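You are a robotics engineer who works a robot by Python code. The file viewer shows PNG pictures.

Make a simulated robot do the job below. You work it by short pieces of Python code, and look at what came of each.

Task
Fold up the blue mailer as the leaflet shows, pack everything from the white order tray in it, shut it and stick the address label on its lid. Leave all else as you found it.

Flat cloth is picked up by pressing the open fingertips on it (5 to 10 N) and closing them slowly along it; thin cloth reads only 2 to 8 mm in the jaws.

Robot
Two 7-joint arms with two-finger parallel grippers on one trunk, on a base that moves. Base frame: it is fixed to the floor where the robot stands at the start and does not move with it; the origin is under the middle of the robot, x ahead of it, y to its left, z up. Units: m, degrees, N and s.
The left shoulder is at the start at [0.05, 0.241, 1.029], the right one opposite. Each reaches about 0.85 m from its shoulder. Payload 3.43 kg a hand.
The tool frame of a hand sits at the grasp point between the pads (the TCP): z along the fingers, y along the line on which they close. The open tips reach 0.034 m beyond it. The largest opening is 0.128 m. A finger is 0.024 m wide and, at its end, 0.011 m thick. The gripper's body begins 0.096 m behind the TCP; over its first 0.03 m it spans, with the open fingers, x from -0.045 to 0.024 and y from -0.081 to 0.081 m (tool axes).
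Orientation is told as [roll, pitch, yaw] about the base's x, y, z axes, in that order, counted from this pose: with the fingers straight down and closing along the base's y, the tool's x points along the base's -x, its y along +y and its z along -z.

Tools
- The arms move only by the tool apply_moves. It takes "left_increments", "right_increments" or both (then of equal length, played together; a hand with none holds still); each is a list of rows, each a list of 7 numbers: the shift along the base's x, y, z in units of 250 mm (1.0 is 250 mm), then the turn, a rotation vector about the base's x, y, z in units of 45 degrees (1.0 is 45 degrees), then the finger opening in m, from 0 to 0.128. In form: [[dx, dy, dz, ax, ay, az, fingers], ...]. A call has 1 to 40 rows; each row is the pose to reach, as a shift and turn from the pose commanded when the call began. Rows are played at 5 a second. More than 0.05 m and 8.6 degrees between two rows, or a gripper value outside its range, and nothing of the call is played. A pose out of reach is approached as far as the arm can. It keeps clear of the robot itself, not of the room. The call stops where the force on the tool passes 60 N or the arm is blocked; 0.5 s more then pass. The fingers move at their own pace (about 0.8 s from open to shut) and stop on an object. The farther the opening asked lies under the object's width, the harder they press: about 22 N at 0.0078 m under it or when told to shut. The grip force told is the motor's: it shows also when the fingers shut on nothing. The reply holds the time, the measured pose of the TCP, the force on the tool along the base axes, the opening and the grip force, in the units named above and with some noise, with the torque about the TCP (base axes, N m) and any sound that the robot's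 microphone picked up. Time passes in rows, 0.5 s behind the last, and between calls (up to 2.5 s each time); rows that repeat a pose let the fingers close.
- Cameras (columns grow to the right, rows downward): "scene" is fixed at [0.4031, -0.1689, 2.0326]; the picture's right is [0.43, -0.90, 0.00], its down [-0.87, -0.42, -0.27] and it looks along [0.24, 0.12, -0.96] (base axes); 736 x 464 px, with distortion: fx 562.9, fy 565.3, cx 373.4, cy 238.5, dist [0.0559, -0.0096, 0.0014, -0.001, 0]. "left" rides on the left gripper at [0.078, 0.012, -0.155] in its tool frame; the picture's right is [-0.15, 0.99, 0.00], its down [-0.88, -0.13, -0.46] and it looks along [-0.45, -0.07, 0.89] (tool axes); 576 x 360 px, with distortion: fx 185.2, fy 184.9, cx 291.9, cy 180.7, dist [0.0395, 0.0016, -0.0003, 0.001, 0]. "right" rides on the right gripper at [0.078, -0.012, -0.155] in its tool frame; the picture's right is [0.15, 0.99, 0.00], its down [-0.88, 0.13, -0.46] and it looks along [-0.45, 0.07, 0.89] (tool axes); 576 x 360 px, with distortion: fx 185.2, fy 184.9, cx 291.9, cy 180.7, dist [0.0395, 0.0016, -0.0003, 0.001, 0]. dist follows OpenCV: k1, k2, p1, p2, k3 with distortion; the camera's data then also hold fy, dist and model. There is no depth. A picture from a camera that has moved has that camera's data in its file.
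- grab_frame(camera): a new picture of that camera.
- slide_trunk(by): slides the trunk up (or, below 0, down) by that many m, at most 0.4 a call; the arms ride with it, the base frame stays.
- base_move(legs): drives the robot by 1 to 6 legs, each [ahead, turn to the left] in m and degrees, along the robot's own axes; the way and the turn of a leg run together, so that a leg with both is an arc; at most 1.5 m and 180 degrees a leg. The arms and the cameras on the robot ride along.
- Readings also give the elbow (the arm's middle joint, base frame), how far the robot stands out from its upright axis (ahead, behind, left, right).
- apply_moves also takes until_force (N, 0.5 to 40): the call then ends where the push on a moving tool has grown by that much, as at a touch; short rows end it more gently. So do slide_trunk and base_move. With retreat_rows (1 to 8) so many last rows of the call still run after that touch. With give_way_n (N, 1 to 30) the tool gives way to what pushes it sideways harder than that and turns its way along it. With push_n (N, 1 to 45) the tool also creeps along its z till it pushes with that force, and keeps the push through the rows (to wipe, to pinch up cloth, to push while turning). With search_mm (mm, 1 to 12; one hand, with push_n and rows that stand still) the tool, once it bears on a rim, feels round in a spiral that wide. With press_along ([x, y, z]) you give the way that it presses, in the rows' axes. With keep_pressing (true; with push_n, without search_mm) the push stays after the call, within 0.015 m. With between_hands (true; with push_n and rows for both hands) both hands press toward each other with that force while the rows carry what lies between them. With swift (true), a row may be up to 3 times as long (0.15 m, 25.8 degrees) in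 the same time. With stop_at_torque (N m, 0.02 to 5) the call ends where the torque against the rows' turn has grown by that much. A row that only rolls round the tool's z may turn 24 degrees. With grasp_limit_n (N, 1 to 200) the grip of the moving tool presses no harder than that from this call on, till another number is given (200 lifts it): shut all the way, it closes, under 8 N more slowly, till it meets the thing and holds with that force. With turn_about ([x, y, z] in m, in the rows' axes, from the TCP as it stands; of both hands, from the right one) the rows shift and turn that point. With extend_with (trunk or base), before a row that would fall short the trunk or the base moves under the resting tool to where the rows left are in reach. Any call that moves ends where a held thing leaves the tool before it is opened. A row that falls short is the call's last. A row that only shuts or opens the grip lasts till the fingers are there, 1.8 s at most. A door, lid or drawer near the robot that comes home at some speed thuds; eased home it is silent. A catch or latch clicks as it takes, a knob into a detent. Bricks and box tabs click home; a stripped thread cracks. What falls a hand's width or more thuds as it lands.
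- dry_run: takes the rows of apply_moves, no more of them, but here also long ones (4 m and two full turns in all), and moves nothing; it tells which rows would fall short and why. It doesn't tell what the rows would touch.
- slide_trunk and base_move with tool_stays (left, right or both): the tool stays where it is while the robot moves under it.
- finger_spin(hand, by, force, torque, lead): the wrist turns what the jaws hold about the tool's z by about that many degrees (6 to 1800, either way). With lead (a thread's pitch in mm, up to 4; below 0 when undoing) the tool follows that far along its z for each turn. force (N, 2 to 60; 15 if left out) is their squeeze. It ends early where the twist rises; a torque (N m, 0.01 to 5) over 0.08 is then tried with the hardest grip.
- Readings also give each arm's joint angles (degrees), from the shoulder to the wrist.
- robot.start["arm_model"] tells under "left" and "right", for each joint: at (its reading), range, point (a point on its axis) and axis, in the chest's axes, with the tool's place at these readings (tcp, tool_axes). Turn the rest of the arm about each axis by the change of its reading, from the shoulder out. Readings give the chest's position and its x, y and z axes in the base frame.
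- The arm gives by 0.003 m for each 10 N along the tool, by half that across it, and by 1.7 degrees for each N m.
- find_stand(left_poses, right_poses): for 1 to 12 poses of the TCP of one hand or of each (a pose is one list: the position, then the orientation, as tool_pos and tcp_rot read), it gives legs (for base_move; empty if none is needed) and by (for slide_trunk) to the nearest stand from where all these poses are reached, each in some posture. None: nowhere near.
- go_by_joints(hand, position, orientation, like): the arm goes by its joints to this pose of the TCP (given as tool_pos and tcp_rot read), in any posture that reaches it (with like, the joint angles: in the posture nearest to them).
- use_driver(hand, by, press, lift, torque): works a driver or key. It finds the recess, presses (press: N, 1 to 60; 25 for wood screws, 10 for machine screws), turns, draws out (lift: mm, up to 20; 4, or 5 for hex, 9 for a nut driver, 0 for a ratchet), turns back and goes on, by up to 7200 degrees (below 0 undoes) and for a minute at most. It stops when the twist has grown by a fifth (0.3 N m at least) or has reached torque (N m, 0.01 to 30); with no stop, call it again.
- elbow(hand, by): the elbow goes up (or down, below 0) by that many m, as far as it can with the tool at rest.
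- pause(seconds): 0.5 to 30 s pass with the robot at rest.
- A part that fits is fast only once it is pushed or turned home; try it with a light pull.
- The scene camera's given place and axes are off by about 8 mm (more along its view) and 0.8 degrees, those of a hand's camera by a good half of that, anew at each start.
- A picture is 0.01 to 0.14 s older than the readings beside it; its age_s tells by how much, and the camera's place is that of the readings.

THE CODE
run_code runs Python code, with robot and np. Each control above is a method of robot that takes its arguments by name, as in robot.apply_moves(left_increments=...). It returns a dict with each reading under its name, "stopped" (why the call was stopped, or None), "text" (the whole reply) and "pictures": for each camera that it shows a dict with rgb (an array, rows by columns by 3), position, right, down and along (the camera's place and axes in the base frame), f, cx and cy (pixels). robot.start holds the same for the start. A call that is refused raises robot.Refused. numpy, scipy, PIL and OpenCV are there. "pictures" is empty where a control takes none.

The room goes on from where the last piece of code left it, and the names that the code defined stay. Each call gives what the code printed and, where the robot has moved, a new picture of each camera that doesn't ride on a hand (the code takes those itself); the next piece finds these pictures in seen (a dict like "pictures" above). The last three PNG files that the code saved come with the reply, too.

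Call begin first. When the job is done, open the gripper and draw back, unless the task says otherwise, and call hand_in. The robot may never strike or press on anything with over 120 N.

Request:
begin()

```text
The code runs in /workdir/runs/start0.
clock: 0.0
left_tool_pos: [0.4101, 0.1617, 1.0826]
left_tcp_rot: [0.0, -0.1, 0.0]
left_force: [0.0, -0.1, -0.2]
left_wrist_torque: [-0.01, 0.02, 0.0]
left_width: 0.1279
left_finger_force: 0.1
left_joint angles: [123.8, 32.9, -82.7, 87.4, -60.2, 115.2, -116.7]
left_elbow: [0.2735, 0.3912, 1.183]
right_tool_pos: [0.3047, -0.5246, 1.042]
right_tcp_rot: [-0.1, 0.0, 0.0]
right_force: [-0.4, 0.4, 0.6]
right_wrist_torque: [0.04, 0.01, 0.0]
right_width: 0.1278
right_finger_force: 0.1
right_joint angles: [118.3, -3.6, 71.9, 91.1, 60.0, 107.0, 83.3]
right_elbow: [0.3229, -0.2393, 1.1816]
trunk travel left (down, up): [-0.2, 0.201]
robot x, y, heading: [-0.0003, 0.0026, -0.3]
stands out: [0.455, 0.28, 0.459, 0.606]
chest position: [-0.0011, 0.0001, 1.029]
chest axes: [[1.0, 0.0, 0.0], [0.0, 1.0, 0.0], [0.0, 0.0, 1.0]]
at 0 s; pictures: scene
```

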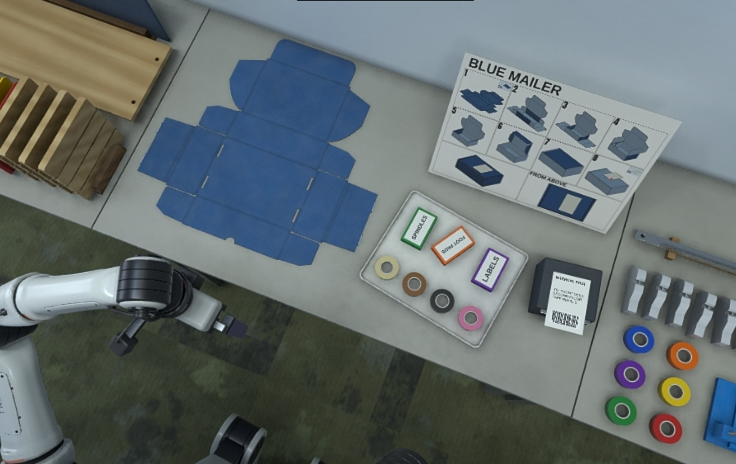

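```python
from PIL import Image
import json
s=robot.start
for k,v in s.items():
    if k not in ('pictures',): print(k, v if k!='text' else '')
p=s['pictures']['scene']
print({k:v for k,v in p.items() if k!='rgb'})
im=Image.fromarray(p['rgb'])
im.crop((420,40,700,250)).resize((1400,1050),Image.LANCZOS).save('a.png')
im.crop((120,20,400,280)).resize((1260,1170),Image.LANCZOS).save('b.png')
im.crop((340,170,620,360)).resize((1400,950),Image.LANCZOS).save('c.png')
```

```text
stopped None
text 
clock 0.0
left_tool_pos [0.4101, 0.1617, 1.0826]
left_tcp_rot [0.0, -0.1, 0.0]
left_force [0.0, -0.1, -0.2]
left_wrist_torque [-0.01, 0.02, 0.0]
left_width 0.1279
left_finger_force 0.1
left_joint angles [123.8, 32.9, -82.7, 87.4, -60.2, 115.2, -116.7]
left_elbow [0.2735, 0.3912, 1.183]
right_tool_pos [0.3047, -0.5246, 1.042]
right_tcp_rot [-0.1, 0.0, 0.0]
right_force [-0.4, 0.4, 0.6]
right_wrist_torque [0.04, 0.01, 0.0]
right_width 0.1278
right_finger_force 0.1
right_joint angles [118.3, -3.6, 71.9, 91.1, 60.0, 107.0, 83.3]
right_elbow [0.3229, -0.2393, 1.1816]
trunk travel left (down, up) [-0.2, 0.201]
robot x, y, heading [-0.0003, 0.0026, -0.3]
stands out [0.455, 0.28, 0.459, 0.606]
chest position [-0.0011, 0.0001, 1.029]
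chest axes [[1.0, 0.0, 0.0], [0.0, 1.0, 0.0], [0.0, 0.0, 1.0]]
arm_model {'left': {'at': [123.85, 32.9, -82.73, 87.44, -60.24, 115.16, -116.73], 'range': [[-66.0, 170.0], [-23.0, 147.0], [-147.0, 147.0], [2.0, 144.0], [-164.0, 164.0], [-115.0, 115.0], [-172.0, 172.0]], 'point': [[0.05, 0.1767, 0.0], [0.05, 0.2411, 0.0], [0.1149, 0.2917, 0.0435], [0.2737, 0.3929, 0.1531], [0.3264, 0.3269, 0.2029], [0.4096, 0.1621, 0.2898], [0.4096, 0.1621, 0.2348]], 'axis': [[0.0, -1.0, 0.0], [-0.557, 0.0, 0.8305], [-0.6973, -0.5432, -0.4676], [0.6096, -0.1063, -0.7856], [-0.4077, 0.8078, -0.4257], [0.8928, 0.4505, -0.0001], [-0.0002, 0.0005, 1.0]], 'slides': [False, False, False, False, False, False, False], 'tcp': [0.4097, 0.162, 0.0538], 'tool_axes': [[-1.0, -0.0009, -0.0002], [-0.0009, 1.0, -0.0005], [0.0002, -0.0005, -1.0]]}, 'right': {'at': [118.29, -3.58, 71.93, 91.14, 59.96, 106.98, 83.27], 'range': [[-66.0, 170.0], [-23.0, 147.0], [-147.0, 147.0], [2.0, 144.0], [-164.0, 164.0], [-115.0, 115.0], [-172.0, 172.0]], 'point': [[0.05, -0.1768, 0.0], [0.05, -0.2412, 0.0], [0.1317, -0.2353, 0.044], [0.3205, -0.2408, 0.1527], [0.3273, -0.3311, 0.1902], [0.3044, -0.5248, 0.2498], [0.3045, -0.5248, 0.1948]], 'axis': [[0.0, -1.0, 0.0], [0.4739, 0.0, -0.8806], [0.8789, 0.0625, 0.473], [0.4676, -0.3096, -0.828], [-0.1121, -0.9499, 0.2918], [0.9931, -0.1172, 0.0001], [0.0001, 0.0001, -1.0]], 'slides': [False, False, False, False, False, False, False], 'tcp': [0.3045, -0.5248, 0.0138], 'tool_axes': [[-1.0, 0.0, -0.0001], [0.0, 1.0, 0.0001], [0.0001, 0.0001, -1.0]]}}
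{'position': array([ 0.4031, -0.1689,  2.0326]), 'right': array([ 0.4332, -0.9013,  0.    ]), 'down': array([-0.8687, -0.4175, -0.2666]), 'along': array([ 0.2402,  0.1155, -0.9638]), 'f': 562.9, 'cx': 373.4, 'cy': 238.5, 'fy': 565.3, 'dist': array([ 0.0559, -0.0096,  0.0014, -0.001 ,  0.    ]), 'model': 'radial', 'age_s': 0.073}
at 0 s; pictures: a.png, b.png, c.png
```

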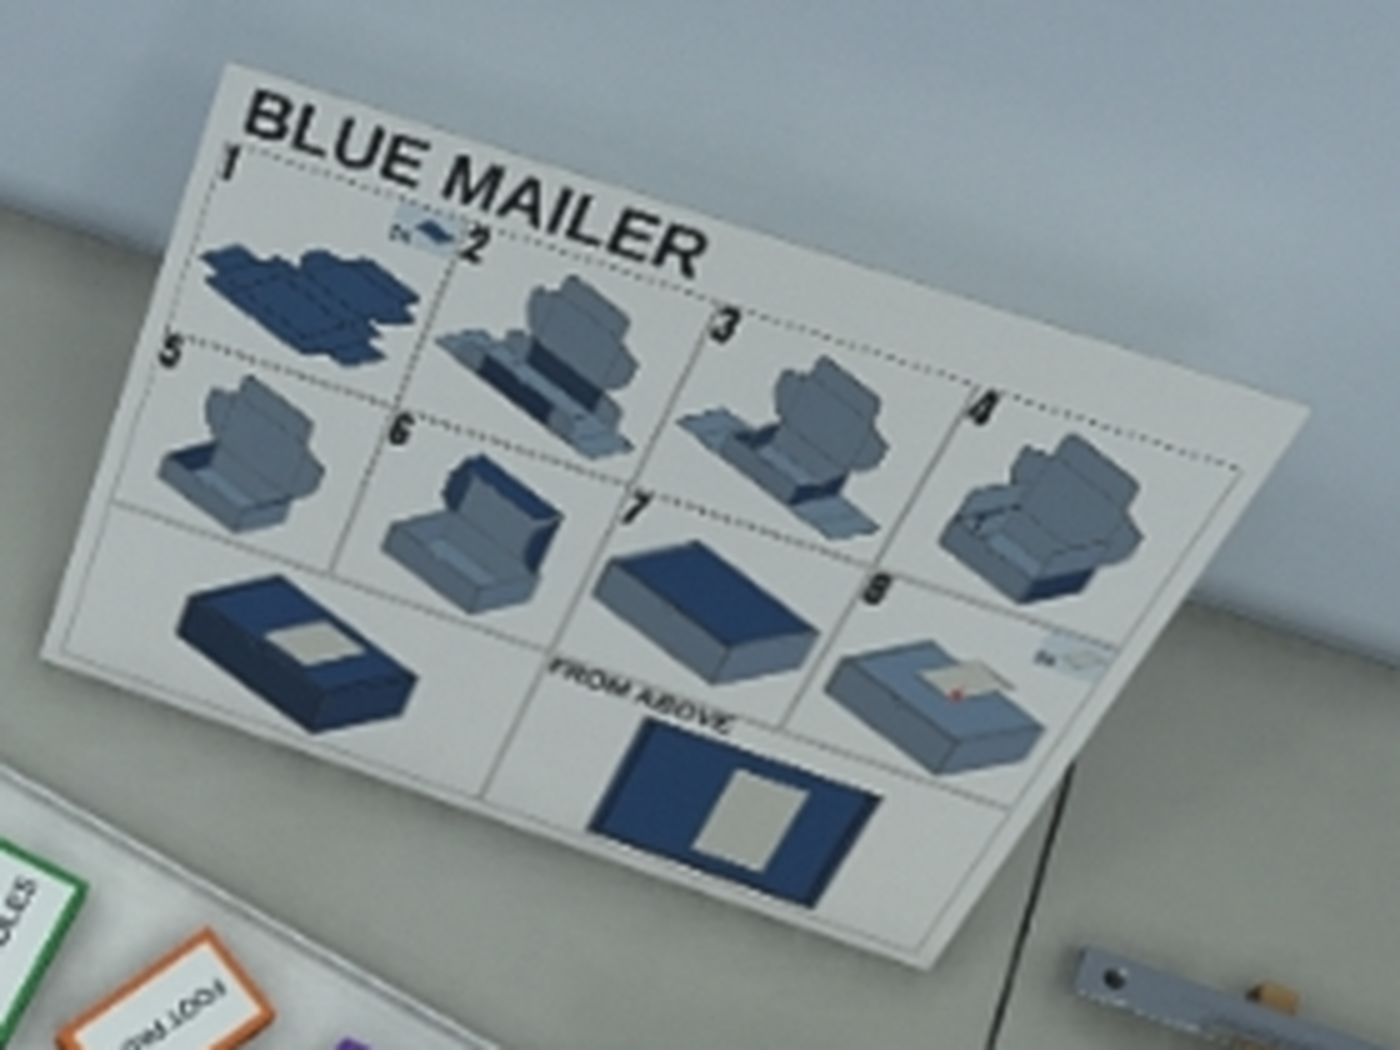

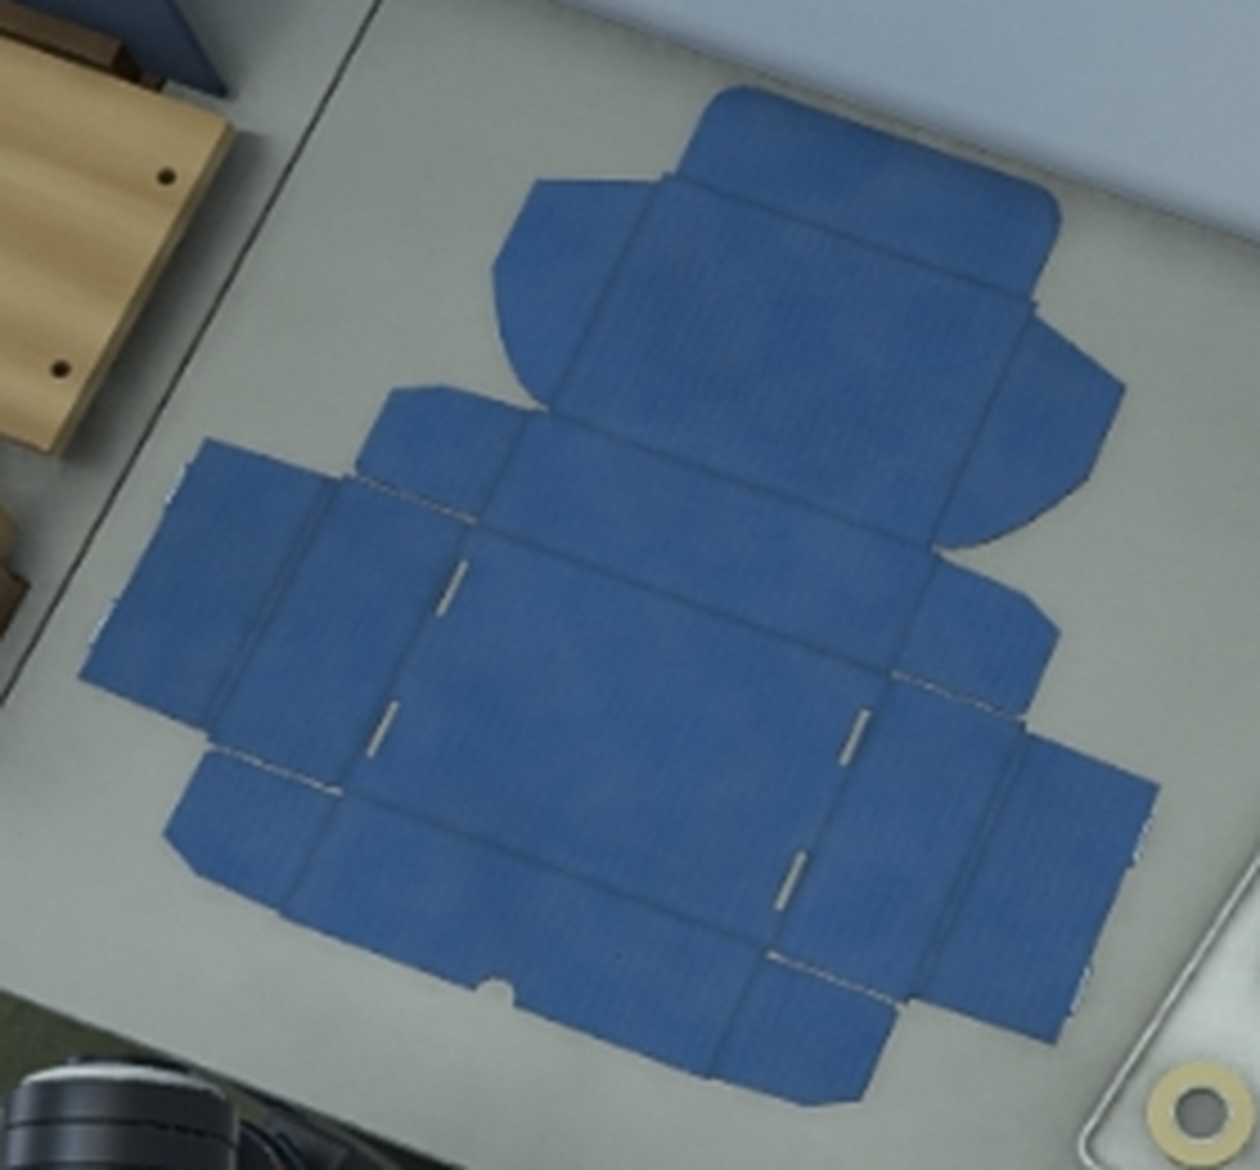

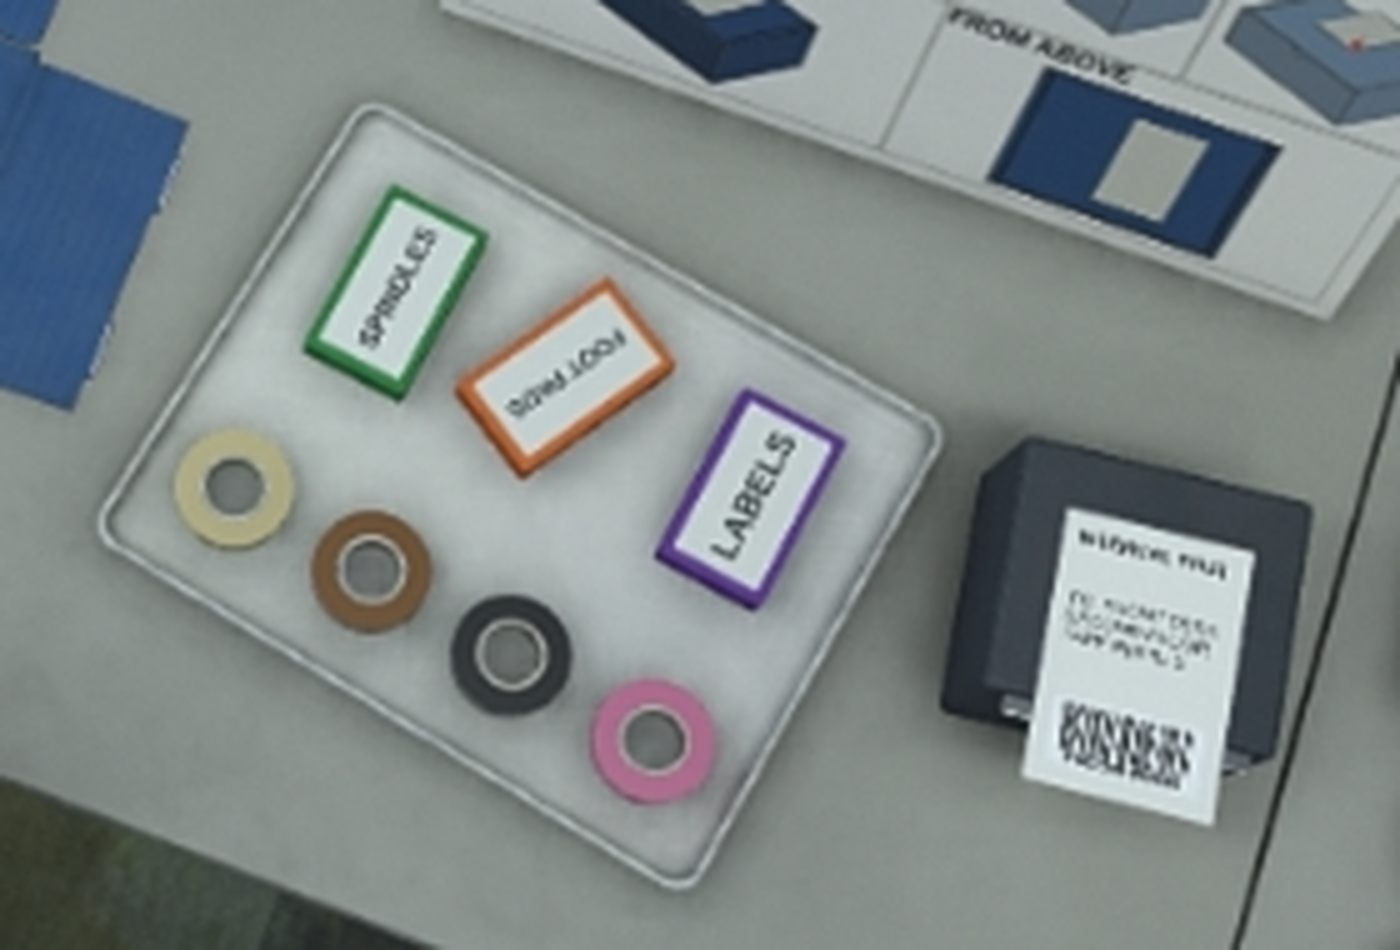

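```python
import cv2
from scipy.spatial.transform import Rotation as Rot
np.set_printoptions(precision=4,suppress=True,linewidth=160)
def K(p): return np.array([[p['f'],0,p['cx']],[0,p.get('fy',p['f']),p['cy']],[0,0,1.]])
def RC(p): return np.array([p['right'],p['down'],p['along']])
def ray(p,uv):
    uv=np.array(uv,float).reshape(-1,1,2)
    n=cv2.undistortPoints(uv,K(p),np.array(p['dist'],float)).reshape(-1,2)
    d=np.c_[n,np.ones(len(n))]@RC(p)
    return d/np.linalg.norm(d,axis=1)[:,None]
def onz(p,uv,z):
    d=ray(p,uv); o=np.array(p['position'])
    return (o+d*((z-o[2])/d[:,2])[:,None]).squeeze()
def proj(p,X):
    X=np.array(X,float).reshape(-1,3)
    c=(X-p['position'])@RC(p).T
    uv,_=cv2.projectPoints(c,np.zeros(3),np.zeros(3),K(p),np.array(p['dist'],float))
    return uv.reshape(-1,2).squeeze()
def tri(obs):
    A=np.zeros((3,3));b=np.zeros(3)
    for p,uv in obs:
        d=ray(p,uv)[0];M=np.eye(3)-np.outer(d,d);A+=M;b+=M@p['position']
    X=np.linalg.solve(A,b)
    return X,[np.round(proj(p,X)-uv,1) for p,uv in obs]
def grab(c):
    r=robot.grab_frame(camera=c)
    return r['pictures'][c]
def save(p,name,box=None,sc=2):
    im=Image.fromarray(p['rgb'])
    if box: im=im.crop(box)
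    im.resize((int(im.width*sc),int(im.height*sc)),Image.LANCZOS).save(name)
r=robot.grab_frame(camera='left'); print(r.keys()); print(r['text'])
L0=r['pictures']['left'];R0=grab('right');S0=s['pictures']['scene']
save(L0,'a.png');save(R0,'b.png')
```

```text
dict_keys(['stopped', 'text', 'taken', 'pictures'])
taken
at 0 s; pictures: a.png, b.png
```

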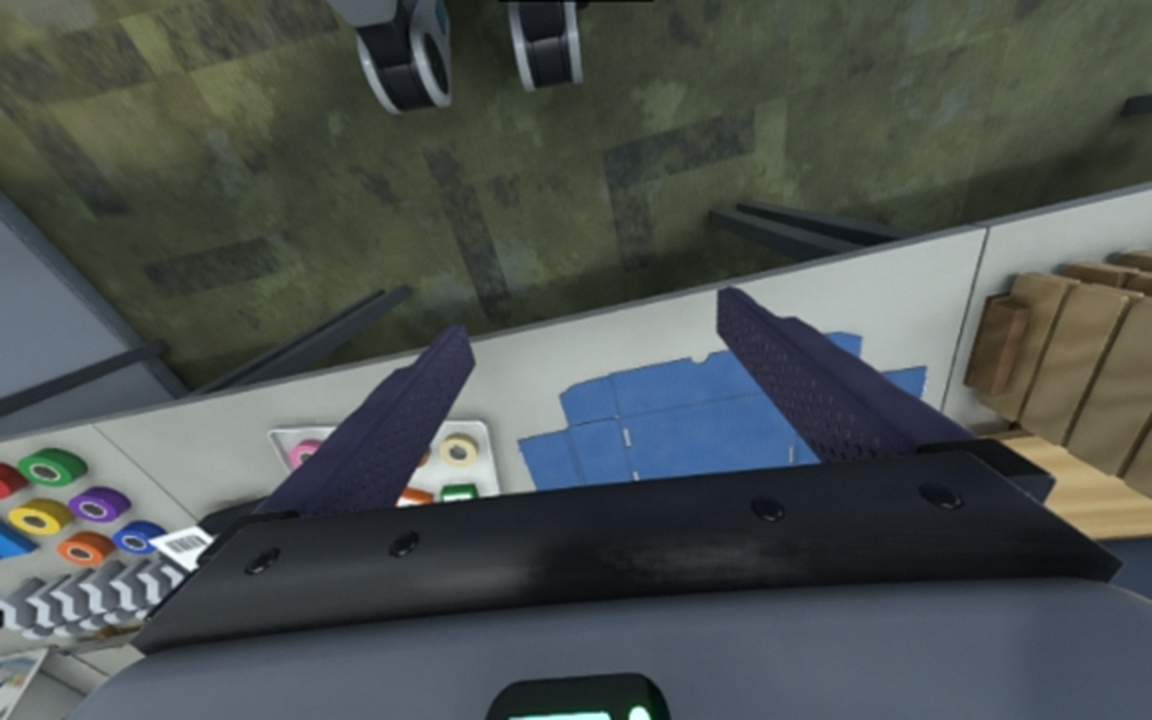

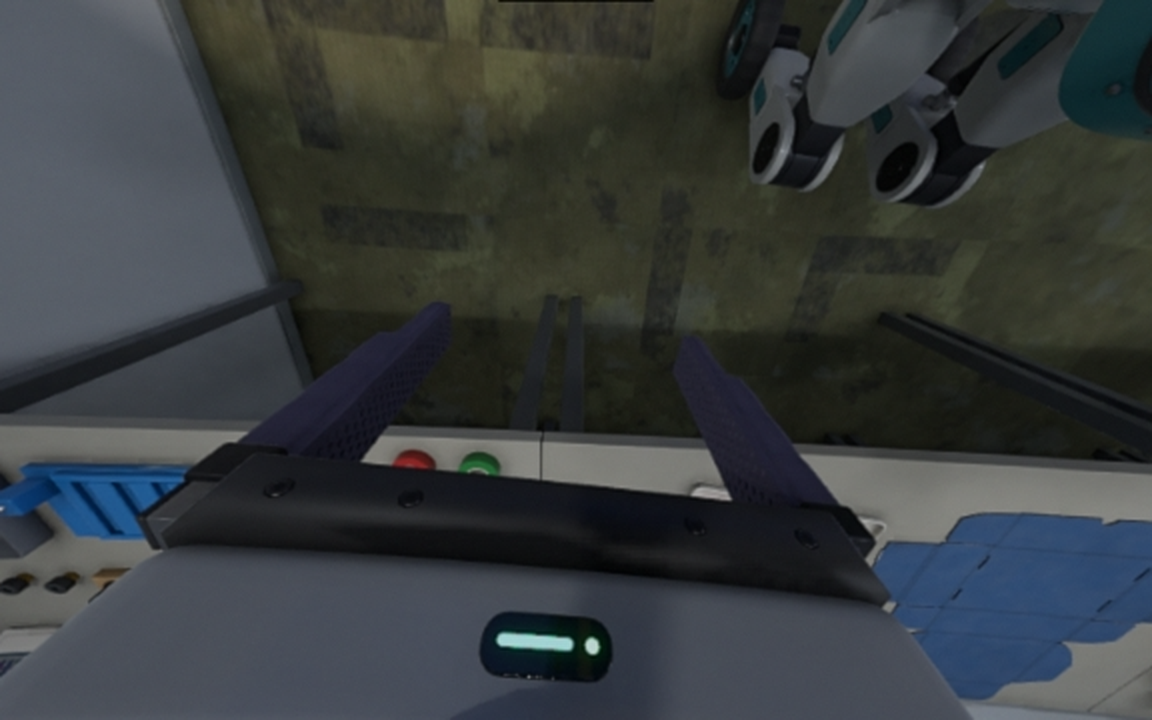

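```python
def sb(x,y): return (120+x/4.5-0.5+0.11,20+y/4.5-0.5+0.11)
obs=[ [(S0,sb(497,985)),(L0,(700/2,363/2)),(R0,(1108/2,524/2))],
      [(S0,sb(1057,1045)),(L0,(518/2,440/2))],
      [(S0,sb(790,880)),(L0,(627/2,437/2)),(R0,(984/2,562/2))],
      [(S0,sb(80,677)),(L0,(926/2,367/2))],
      [(S0,sb(165,832)),(L0,(862/2,337/2))]]
for o in obs: print(tri(o))
```

```text
(array([0.5793, 0.2839, 0.7913]), [array([-1.9, -4.9]), array([-4.5, -1. ]), array([ 2.5, -1. ])])
(array([0.6739, 0.0137, 0.785 ]), [array([-1.8, -4.1]), array([-2.7, -1.9])])
(array([0.6916, 0.1766, 0.7903]), [array([-2.2, -4.2]), array([-3.5, -0.8]), array([ 0.8, -1. ])])
(array([0.611 , 0.5392, 0.8281]), [array([-5.4,  0. ]), array([-5.9,  1.8])])
(array([0.56  , 0.4608, 0.825 ]), [array([-5.6, -0.5]), array([-6. ,  1.7])])
at 0 s; pictures: none, as the robot has not moved
```

```python
pts={'base_FL':(342,792),'base_FR':(768,950),'base_BR':(893,675),'base_BL':(477,522),
'fw_topL':(283,910),'fw_topR':(712,1077),'bw_topL':(530,410),'bw_topR':(935,550),'lid_BL':(552,408),'lid_FL':(668,175),'lid_FR':(1035,303),
'tuck_L':(735,87),'tuck_R':(1050,190),'sideL_F':(80,677),'sideL_B':(207,438),'sideR_F':(1057,1045),'sideR_B':(1160,787),
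'sLcrF':(210,738),'sLcrB':(343,478),'sRcrF':(905,1000),'sRcrB':(1028,730),'earFL':(165,832),'earFL2':(210,748),'earFR':(862,1098),'earBR':(1060,632),
'wingL1':(538,180),'wingL2':(493,268),'wingR1':(1126,386),'wingR2':(1088,480)}
for k,v in pts.items(): print(k,onz(S0,sb(*v),0.79))
for k,v in {'edge1':(92,228),'edge2':(572,415),'wall1':(210,10),'wall2':(640,168),'trayFL':(361,277),'trayFR':(477,347),'trayBR':(528,256),'trayBL':(414,191),'leafL':(429,171),'leafR':(606,234),'label':(566,302)}.items(): print(k,onz(S0,v,0.79))
```

```text
base_FL [0.6268 0.3972 0.79  ]
base_FR [0.6468 0.16   0.79  ]
base_BR [0.8079 0.1711 0.79  ]
base_BL [0.7892 0.4098 0.79  ]
fw_topL [0.559  0.3917 0.79  ]
fw_topR [0.5761 0.1542 0.79  ]
bw_topL [0.8589 0.4165 0.79  ]
bw_topR [0.8811 0.1834 0.79  ]
lid_BL [0.8651 0.4065 0.79  ]
lid_FL [1.0172 0.4175 0.79  ]
lid_FR [1.0354 0.2    0.79  ]
tuck_L [1.0823 0.4101 0.79  ]
tuck_R [1.1013 0.2232 0.79  ]
sideL_F [0.6229 0.5504 0.79  ]
sideL_B [0.7691 0.5625 0.79  ]
sideR_F [0.6659 0.0052 0.79  ]
sideR_B [0.8127 0.0177 0.79  ]
sLcrF [0.623 0.473 0.79 ]
sLcrB [0.7804 0.4861 0.79  ]
sRcrF [0.6536 0.0851 0.79  ]
sRcrB [0.8112 0.0935 0.79  ]
earFL [0.5691 0.4669 0.79  ]
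earFL2 [0.6183 0.4702 0.79  ]
earFR [0.599  0.0814 0.79  ]
earBR [0.8679 0.1027 0.79  ]
wingL1 [0.983  0.4802 0.79  ]
wingL2 [0.9248 0.476  0.79  ]
wingR1 [1.012  0.1334 0.79  ]
wingR2 [0.9531 0.1277 0.79  ]
edge1 [0.4587 0.5665 0.79  ]
edge2 [ 0.5499 -0.5582  0.79  ]
wall1 [1.0745 0.6146 0.79  ]
wall2 [ 1.1381 -0.5096  0.79  ]
trayFL [ 0.6202 -0.0336  0.79  ]
trayFR [ 0.5913 -0.3275  0.79  ]
trayBR [ 0.8276 -0.353   0.79  ]
trayBL [ 0.8577 -0.0559  0.79  ]
leafL [ 0.9186 -0.0671  0.79  ]
leafR [ 0.9521 -0.4928  0.79  ]
label [ 0.7667 -0.4659  0.79  ]
at 0 s; pictures: none, as the robot has not moved
```

```python
R0t=np.diag([-1.,1,-1])
def RT(rpy): return Rot.from_euler('xyz',rpy,degrees=True).as_matrix()@R0t
def RPY(R): return Rot.from_matrix(R@R0t).as_euler('xyz',degrees=True)
ST={}   # last readings
CMD={}
def upd(r):
    for k,v in r.items():
        if k not in('pictures','text'): ST[k]=v
def meas(h): return np.array(ST[h+'_tool_pos'],float),RT(ST[h+'_tcp_rot'])
def sync(h):
    p,R=meas(h); g=CMD[h][2] if h in CMD else 0.128
    CMD[h]=[p,R,g]
upd(s); sync('left'); sync('right')
def show(hs=('left','right')):
    for h in hs:
        print(h[0].upper(),'p',np.array(ST[h+'_tool_pos']),'rpy',ST[h+'_tcp_rot'],'F',ST[h+'_force'],'T',ST[h+'_wrist_torque'],'w',ST[h+'_width'],'gf',ST[h+'_finger_force'],'J',np.round(ST[h+'_joint angles']).astype(int).tolist())
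print(tri([(L0,(405/2,85/2)),(R0,(795/2,160/2))]),tri([(L0,(548/2,65/2)),(R0,(925/2,175/2))]))
print(robot.find_stand(left_poses=[[0.72,0.29,0.825,0,0,0],[0.72,0.56,0.825,0,0,0]],right_poses=[[0.72,0.29,0.825,0,0,0],[0.72,0.0,0.825,0,0,0]]))
print(robot.find_stand(left_poses=[[1.0,0.29,0.825,0,0,0]]))
print(robot.dry_run(right_increments=[[1.2,1,0,0,0,0,0.128]]))
```

```text
(array([ 0.1537, -0.136 ,  0.373 ]), [array([0.2, 0.7]), array([ 0.3, -0.6])]) (array([0.1517, 0.132 , 0.3518]), [array([-0.1, -1.2]), array([-0.7,  0.9])])
{'stopped': None, 'text': 'legs: [[0.0, 45.0], [0.4243, 0.0], [0.0, -45.0]]\nby: 0.0', 'legs': [[0.0, 45.0], [0.4243, 0.0], [0.0, -45.0]], 'by': 0.0, 'pictures': {}}
{'stopped': None, 'text': 'legs: [[0.0, 14.0], [0.3092, 0.0], [0.0, -74.0]]\nby: 0.0', 'legs': [[0.0, 14.0], [0.3092, 0.0], [0.0, -74.0]], 'by': 0.0, 'pictures': {}}
{'stopped': None, 'text': 'every row is in reach', 'every row is in reach': '', 'pictures': {}}
at 0 s; pictures: scene
```

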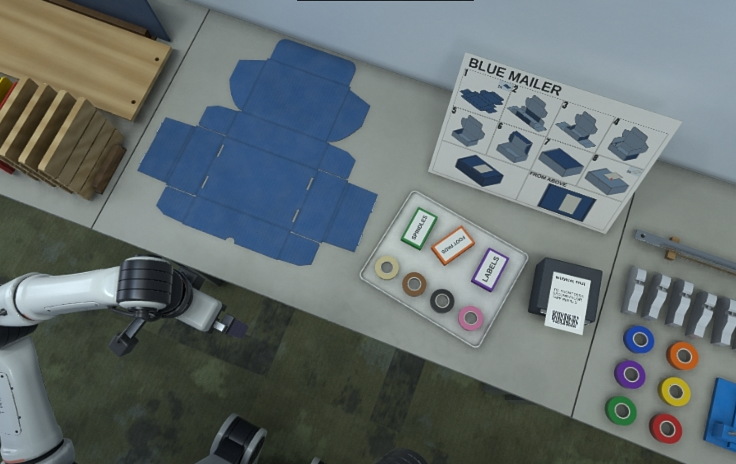

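```python
def interp(h,wps,step,ang):
    p,R,g=CMD[h]; segs=[]
    for (p2,R2,g2) in wps:
        p2=p if p2 is None else np.array(p2,float)
        R2=R if R2 is None else (RT(R2) if np.ndim(R2)==1 else R2)
        g2=g if g2 is None else g2
        a=np.degrees(Rot.from_matrix(R2@R.T).magnitude())
        n=max(1,int(np.ceil(np.linalg.norm(p2-p)/step-1e-6)),int(np.ceil(a/ang-1e-6)))
        segs.append((p,R,p2,R2,g2,n)); p,R,g=p2,R2,g2
    return segs
def expand(segs,ns):
    out=[]
    for (p,R,p2,R2,g2,_),n in zip(segs,ns):
        rv=Rot.from_matrix(R2@R.T).as_rotvec()
        for i in range(1,n+1):
            t=i/n; out.append((p+(p2-p)*t,Rot.from_rotvec(rv*t).as_matrix()@R,g2))
    return out
def torows(h,poses):
    p0,R0_,_=CMD[h]
    return [list(map(float,np.r_[(p-p0)/0.25,np.degrees(Rot.from_matrix(R@R0_.T).as_rotvec())/45,g])) for p,R,g in poses]
def norm_wps(w):
    if w is None: return None
    if isinstance(w,tuple): w=[w]
    return [tuple(list(x)+[None]*(3-len(x))) for x in w]
LAST=None
def mv(left=None,right=None,step=0.03,ang=7,hold=0,quiet=False,dry=False,**kw):
    global LAST
    W={h:norm_wps(w) for h,w in(('left',left),('right',right)) if w is not None}
    S={h:interp(h,w,step,ang) for h,w in W.items()}
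    ns=[max(S[h][i][5] for h in S) for i in range(len(next(iter(S.values()))))]
    P={h:expand(S[h],ns) for h in S}
    for h in P: P[h]+= [P[h][-1]]*hold
    N=len(next(iter(P.values())))
    if dry:
        idx=np.unique(np.linspace(0,N-1,min(N,40)).round().astype(int))
        r=robot.dry_run(**{h+'_increments':torows(h,[P[h][i] for i in idx]) for h in P}); print('dry',len(idx),r['text']); return r
    i=0
    while i<N:
        j=min(N,i+40)
        # keep rotation vectors below 180 deg
        while any(np.degrees(Rot.from_matrix(P[h][k][1]@CMD[h][1].T).magnitude())>170 for h in P for k in range(i,j)): j-=1
        r=robot.apply_moves(**{h+'_increments':torows(h,P[h][i:j]) for h in P},**kw); upd(r); LAST=r
        extra={k:v for k,v in r.items() if k not in KNOWN}
        if extra: print('extra',extra)
        for h in P:
            CMD[h]=list(P[h][j-1])
            pm,Rm=meas(h); e=np.linalg.norm(pm-CMD[h][0]); ea=np.degrees(Rot.from_matrix(Rm@CMD[h][1].T).magnitude())
            if r['stopped'] or 'push_n' in kw or 'give_way_n' in kw: sync(h)
            elif e>0.004+0.0004*np.linalg.norm(ST[h+'_force']) or ea>3: print('!! off',h,round(e,4),round(ea,1))
        if r['stopped']: print('STOPPED:',r['stopped']); break
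        i=j
    if not quiet: show(list(P))
    return r
KNOWN=set(s.keys())|{'stopped','text','pictures'}
def base(legs,**kw):
    r=robot.base_move(legs=legs,**kw); upd(r); sync('left'); sync('right'); print(r['stopped'],r['robot x, y, heading'],r['stands out']); return r
def trunk(by,**kw):
    r=robot.slide_trunk(by=by,**kw); upd(r); sync('left'); sync('right'); print(r['stopped'],r['chest position'],r['trunk travel left (down, up)']); return r
def gbj(h,p,rpy,like=None):
    kw={} if like is None else {'like':list(map(float,like))}
    if np.ndim(rpy)==2: rpy=RPY(rpy)
    r=robot.go_by_joints(hand=h,position=list(map(float,p)),orientation=list(map(float,rpy)),**kw); upd(r); sync(h); print(r['stopped']); show([h]); return r
for sgn in (1,-1):
    mv(right=[([0.45,-0.35,1.08],[0,0,90*sgn]),([0.5,-0.3,1.08],[0,0,179*sgn]),([0.75,-0.28,1.0],[0,60,179*sgn])],dry=True)
```

```text
dry 35 right hand would fall short: row 32, 33, 34, 35 (row 32: the arm would meet the robot's body; short by 0.011 m and 3.0 degrees; another posture of the arm reaches the last pose; with extend_with the robot looks for a place from which the rows are in reach)
dry 35 right hand would fall short: row 8, 9, 10, 11, 12, 13, 14, 15, 16, 17, 18, 19, 20, 21, 22, 23, 24, 25, 26, 27, 28, 29, 30, 31, 32, 33, 34, 35 (row 8: the arm would meet the robot's body; short by 0.007 m and 3.0 degrees; another posture of the arm reaches the last pose; with extend_with the robot looks for a place from which the rows are in reach)
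at 0 s; pictures: scene
```

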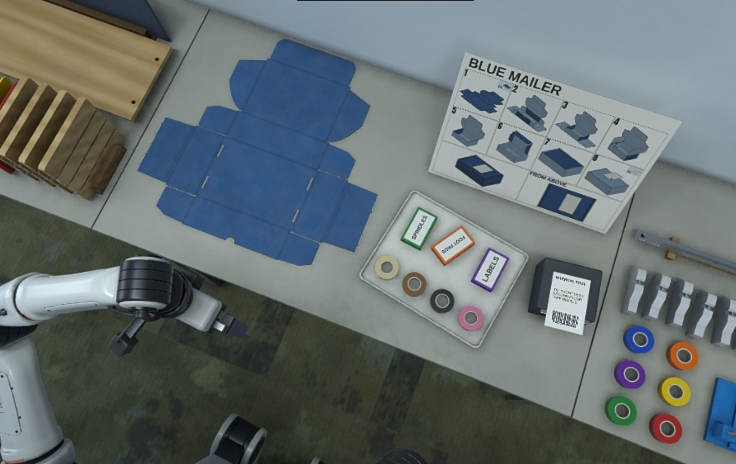

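```python
base([[0.15,0]])
show()
mv(right=[([0.6,-0.35,1.08],[0,-25,0]),([0.82,-0.30,1.03],[0,-45,0])],dry=True)
mv(right=[([0.6,-0.35,1.08],[0,-25,0]),([0.82,-0.30,1.03],[0,-45,0])],step=0.04)
R1=grab('right')
Image.fromarray(R1['rgb']).rotate(180).resize((1440,900),Image.LANCZOS).save('a.png')
```

```text
None [0.1488, -0.0021, 0.1] [0.456, 0.28, 0.458, 0.606]
L p [0.5625 0.1607 1.0819] rpy [0.0, 0.0, -0.2] F [-0.1, -0.1, 0.5] T [-0.02, 0.02, 0.01] w 0.1279 gf 0.1 J [124, 33, -83, 88, -60, 115, -117]
R p [ 0.4541 -0.5255  1.043 ] rpy [-0.1, 0.0, -0.1] F [0.5, 0.1, 0.4] T [0.0, 0.06, -0.01] w 0.1278 gf 0.1 J [118, -4, 72, 91, 60, 107, 83]
dry 16 every row is in reach
extra {"right joints allow a turn about the tool's z of": [0.0, -300.0]}
R p [ 0.8191 -0.2983  1.0321] rpy [0.2, -44.9, 0.0] F [0.2, -0.4, 0.1] T [0.04, 0.01, 0.02] w 0.1278 gf 0.0 J [144, -16, 148, 82, 66, 39, 130]
at 6 s; pictures: scene, a.png
```

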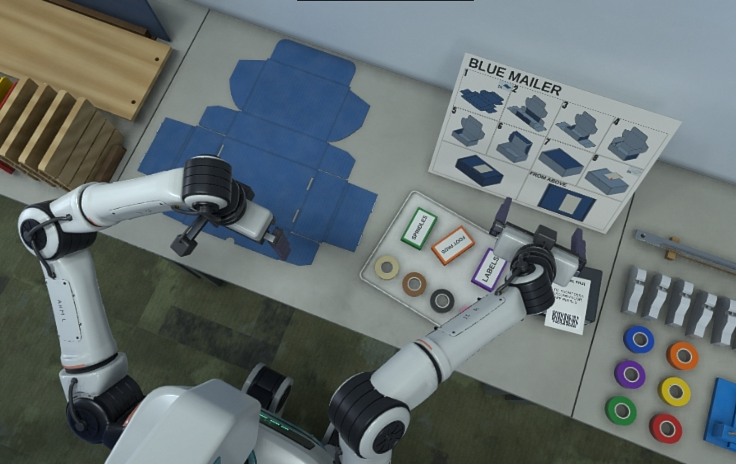

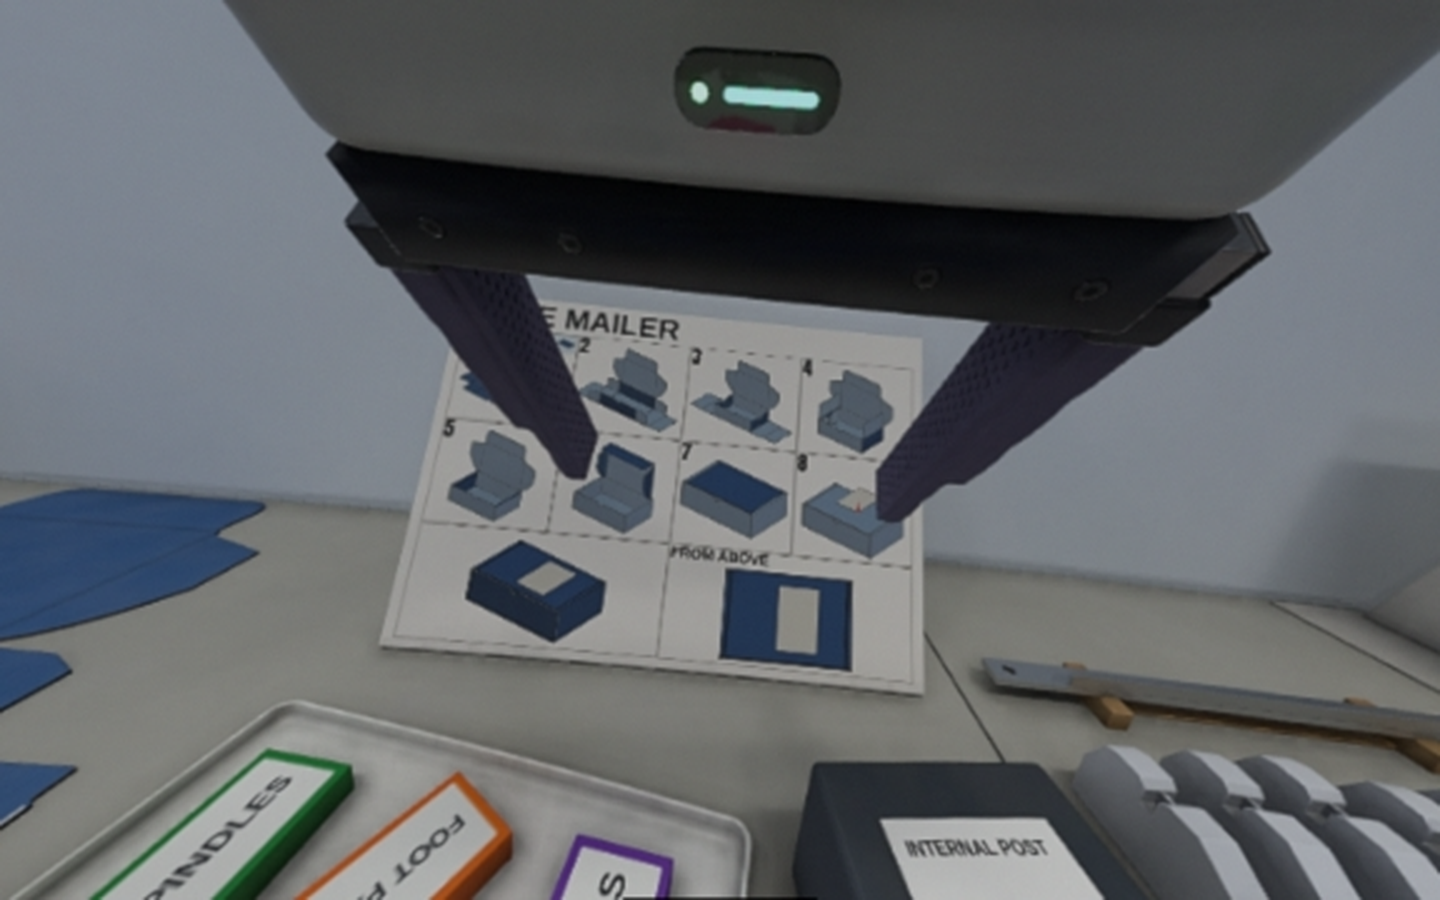

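```python
def r180(x,y,sc=2.5): return (575.5-x/sc,359.5-y/sc)
for a,b in [((429,171),(381,645)),((606,234),(923,692)),((682,122),(921,338))]:
    print(tri([(S0,a),(R1,r180(*b))]))
mv(right=[([0.92,-0.30,1.0],[0,-48,0])],dry=True)
```

```text
(array([ 0.91  , -0.0709,  0.8174]), [array([ 1.1, -0.7]), array([ 1.9, -1.3])])
(array([ 0.9416, -0.476 ,  0.8227]), [array([-3., -3.]), array([-5.4, -2.5])])
(array([ 1.0956, -0.4652,  1.0673]), [array([-3.6, -2.4]), array([-3.8, -0.2])])
dry 4 every row is in reach
at 6 s; pictures: scene
```

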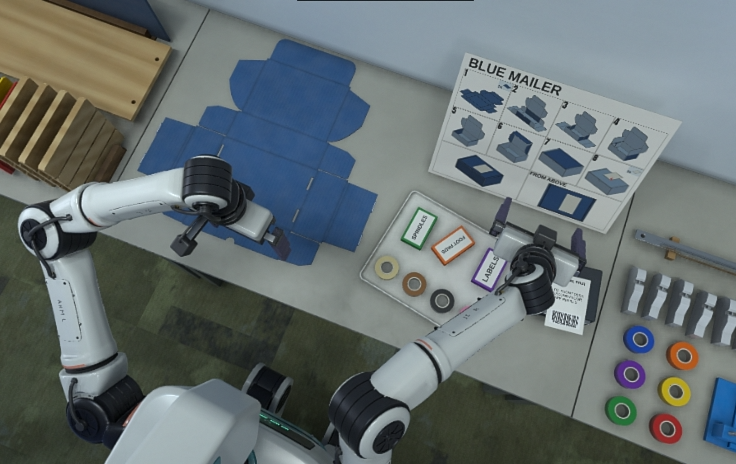

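```python
def stack(c,n=5):
    ps=[grab(c) for _ in range(n)]
    p=dict(ps[0]); p['rgb']=np.mean([q['rgb'].astype(float) for q in ps],0).round().astype(np.uint8)
    for k in('position','right','down','along'): p[k]=np.mean([q[k] for q in ps],0)
    return p
mv(right=[([0.95,-0.31,1.04],[0,-55,0])])
R2=stack('right')
im=Image.fromarray(R2['rgb']).rotate(180); im.resize((1440,900),Image.LANCZOS).save('a.png')
im.crop((130,110,430,360)).resize((1500,1250),Image.LANCZOS).save('b.png')
```

```text
extra {"right joints allow a turn about the tool's z of": [30.0, -320.0]}
R p [ 0.9522 -0.308   1.0397] rpy [0.0, -54.7, 0.3] F [0.5, -0.2, -0.7] T [-0.05, 0.01, 0.0] w 0.1278 gf 0.0 J [118, -10, 128, 44, 79, 42, 142]
at 8 s; pictures: scene, a.png, b.png
```

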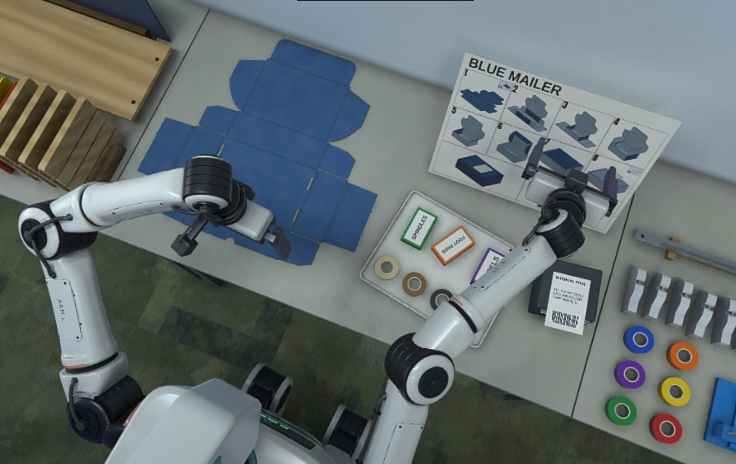

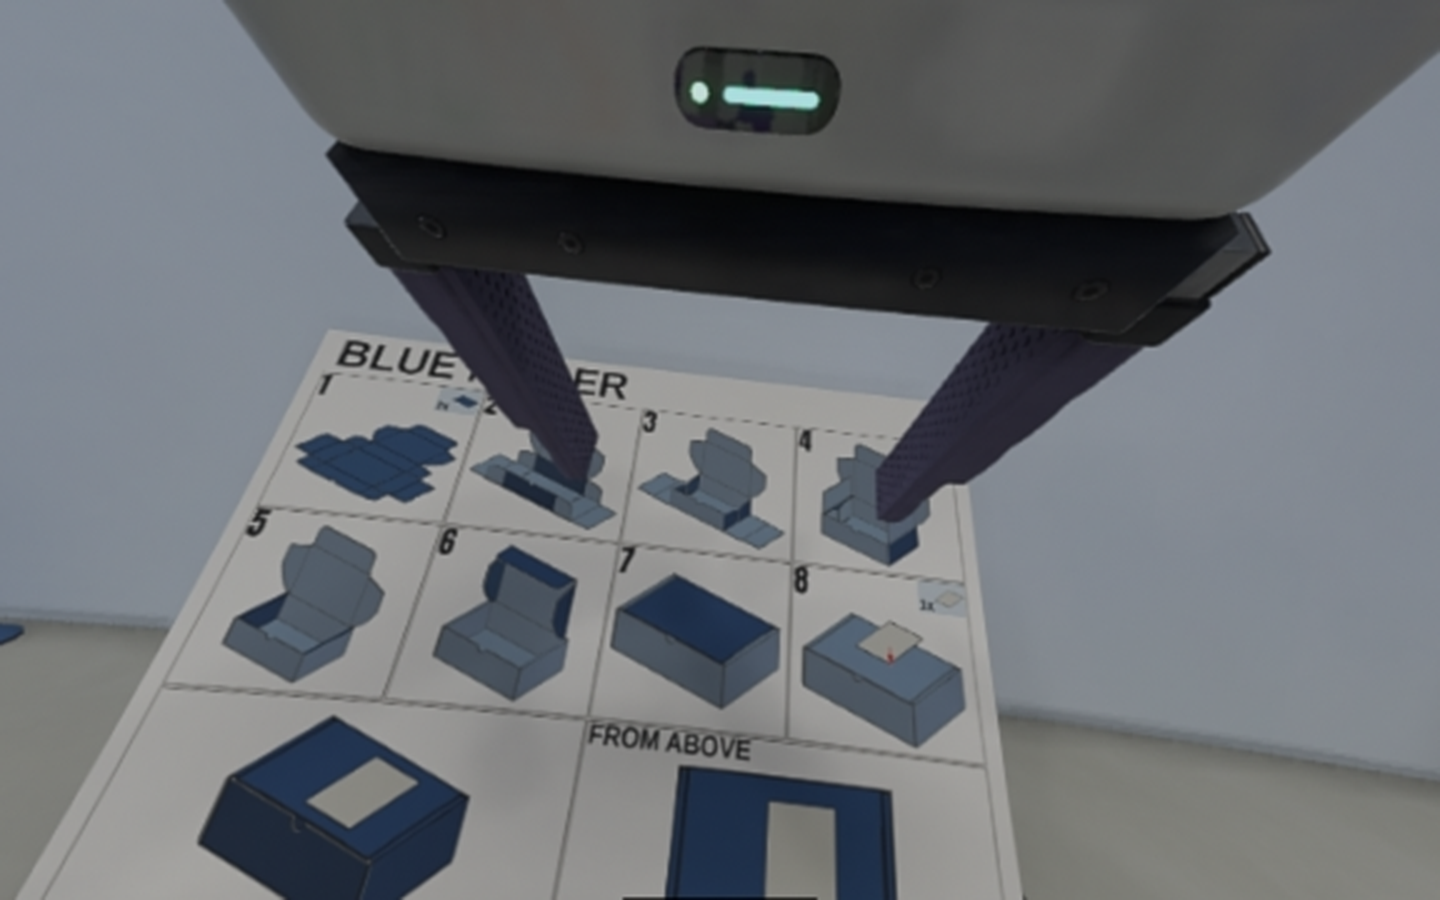

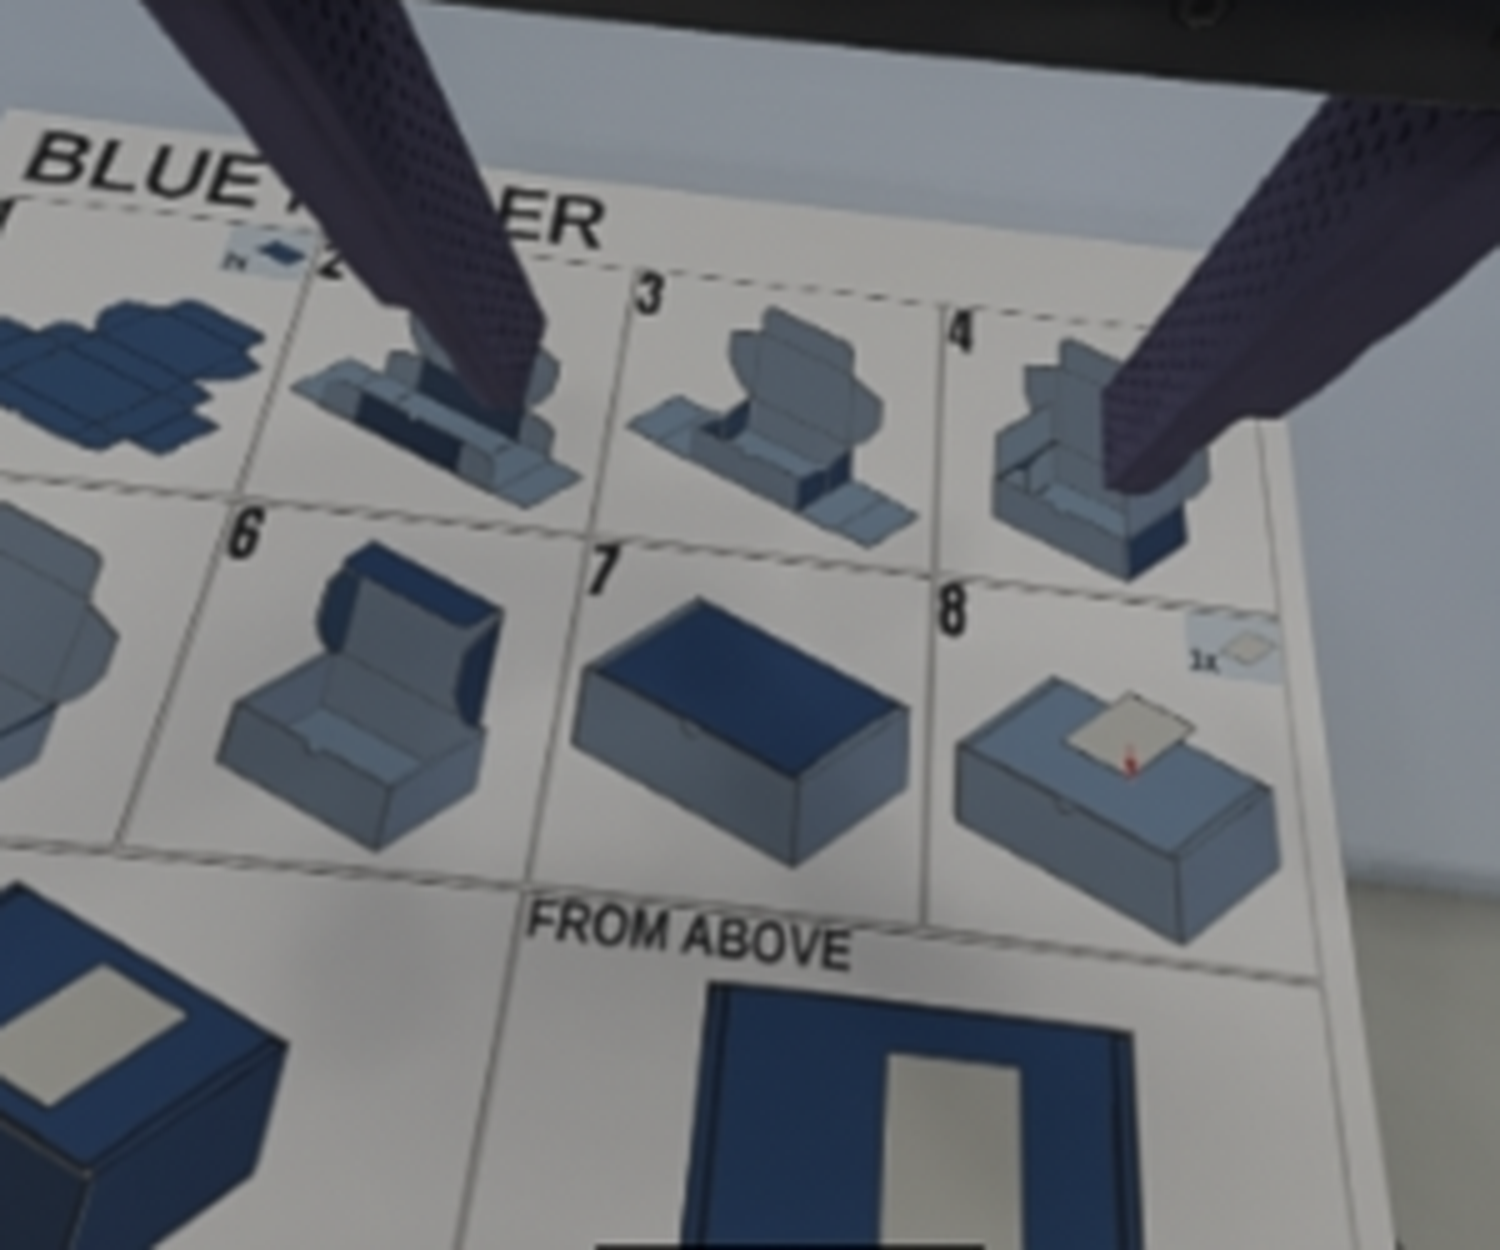

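```python
KNOWN|={"right joints allow a turn about the tool's z of","left joints allow a turn about the tool's z of"}
VIEWS=[]
def look(h,n=3,name=None,sc=2.5):
    p=stack(h,n); p['hand']=h; p['tp'],p['tR']=meas(h); VIEWS.append(p)
    if name: Image.fromarray(p['rgb']).rotate(180).resize((int(576*sc),int(360*sc)),Image.LANCZOS).save(name)
    print('view',len(VIEWS)-1)
    return p
mv(right=[([0.74,-0.42,1.02],[0,-20,0])])
look('right',name='a.png')
mv(right=[([0.76,-0.20,0.98],[0,-5,0])])
look('right',name='b.png')
mv(right=[([0.74,0.0,0.98],[0,-5,30])])
look('right',name='c.png')
```

```text
R p [ 0.741  -0.4181  1.0194] rpy [0.3, -20.2, 0.0] F [0.4, -0.2, -0.3] T [0.02, -0.03, 0.03] w 0.1278 gf 0.1 J [131, -8, 120, 65, 60, 77, 132]
view 0
extra {'right hand out of reach, approached as far as the arm can': "row 7 (row 7: the arm would meet the robot's body; short by 0.026 m and 2.0 degrees)"}
!! off right 0.0565 3.6
R p [ 0.752  -0.2553  0.9884] rpy [0.0, -8.6, -0.1] F [-0.1, 0.4, -1.1] T [-0.01, -0.01, -0.03] w 0.1278 gf 0.1 J [134, -16, 146, 59, 37, 78, 161]
view 1
extra {'right hand out of reach, approached as far as the arm can': "row 1 (row 1: the arm would meet the robot's body; short by 0.027 m and 4.0 degrees)"}
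!! off right 0.2558 30.3
R p [ 0.7521 -0.2554  0.9884] rpy [0.0, -8.6, -0.1] F [-0.2, -0.6, 0.3] T [0.01, 0.02, 0.0] w 0.1278 gf 0.1 J [134, -16, 146, 59, 37, 78, 161]
view 2
at 12 s; pictures: scene, a.png, b.png, c.png
```

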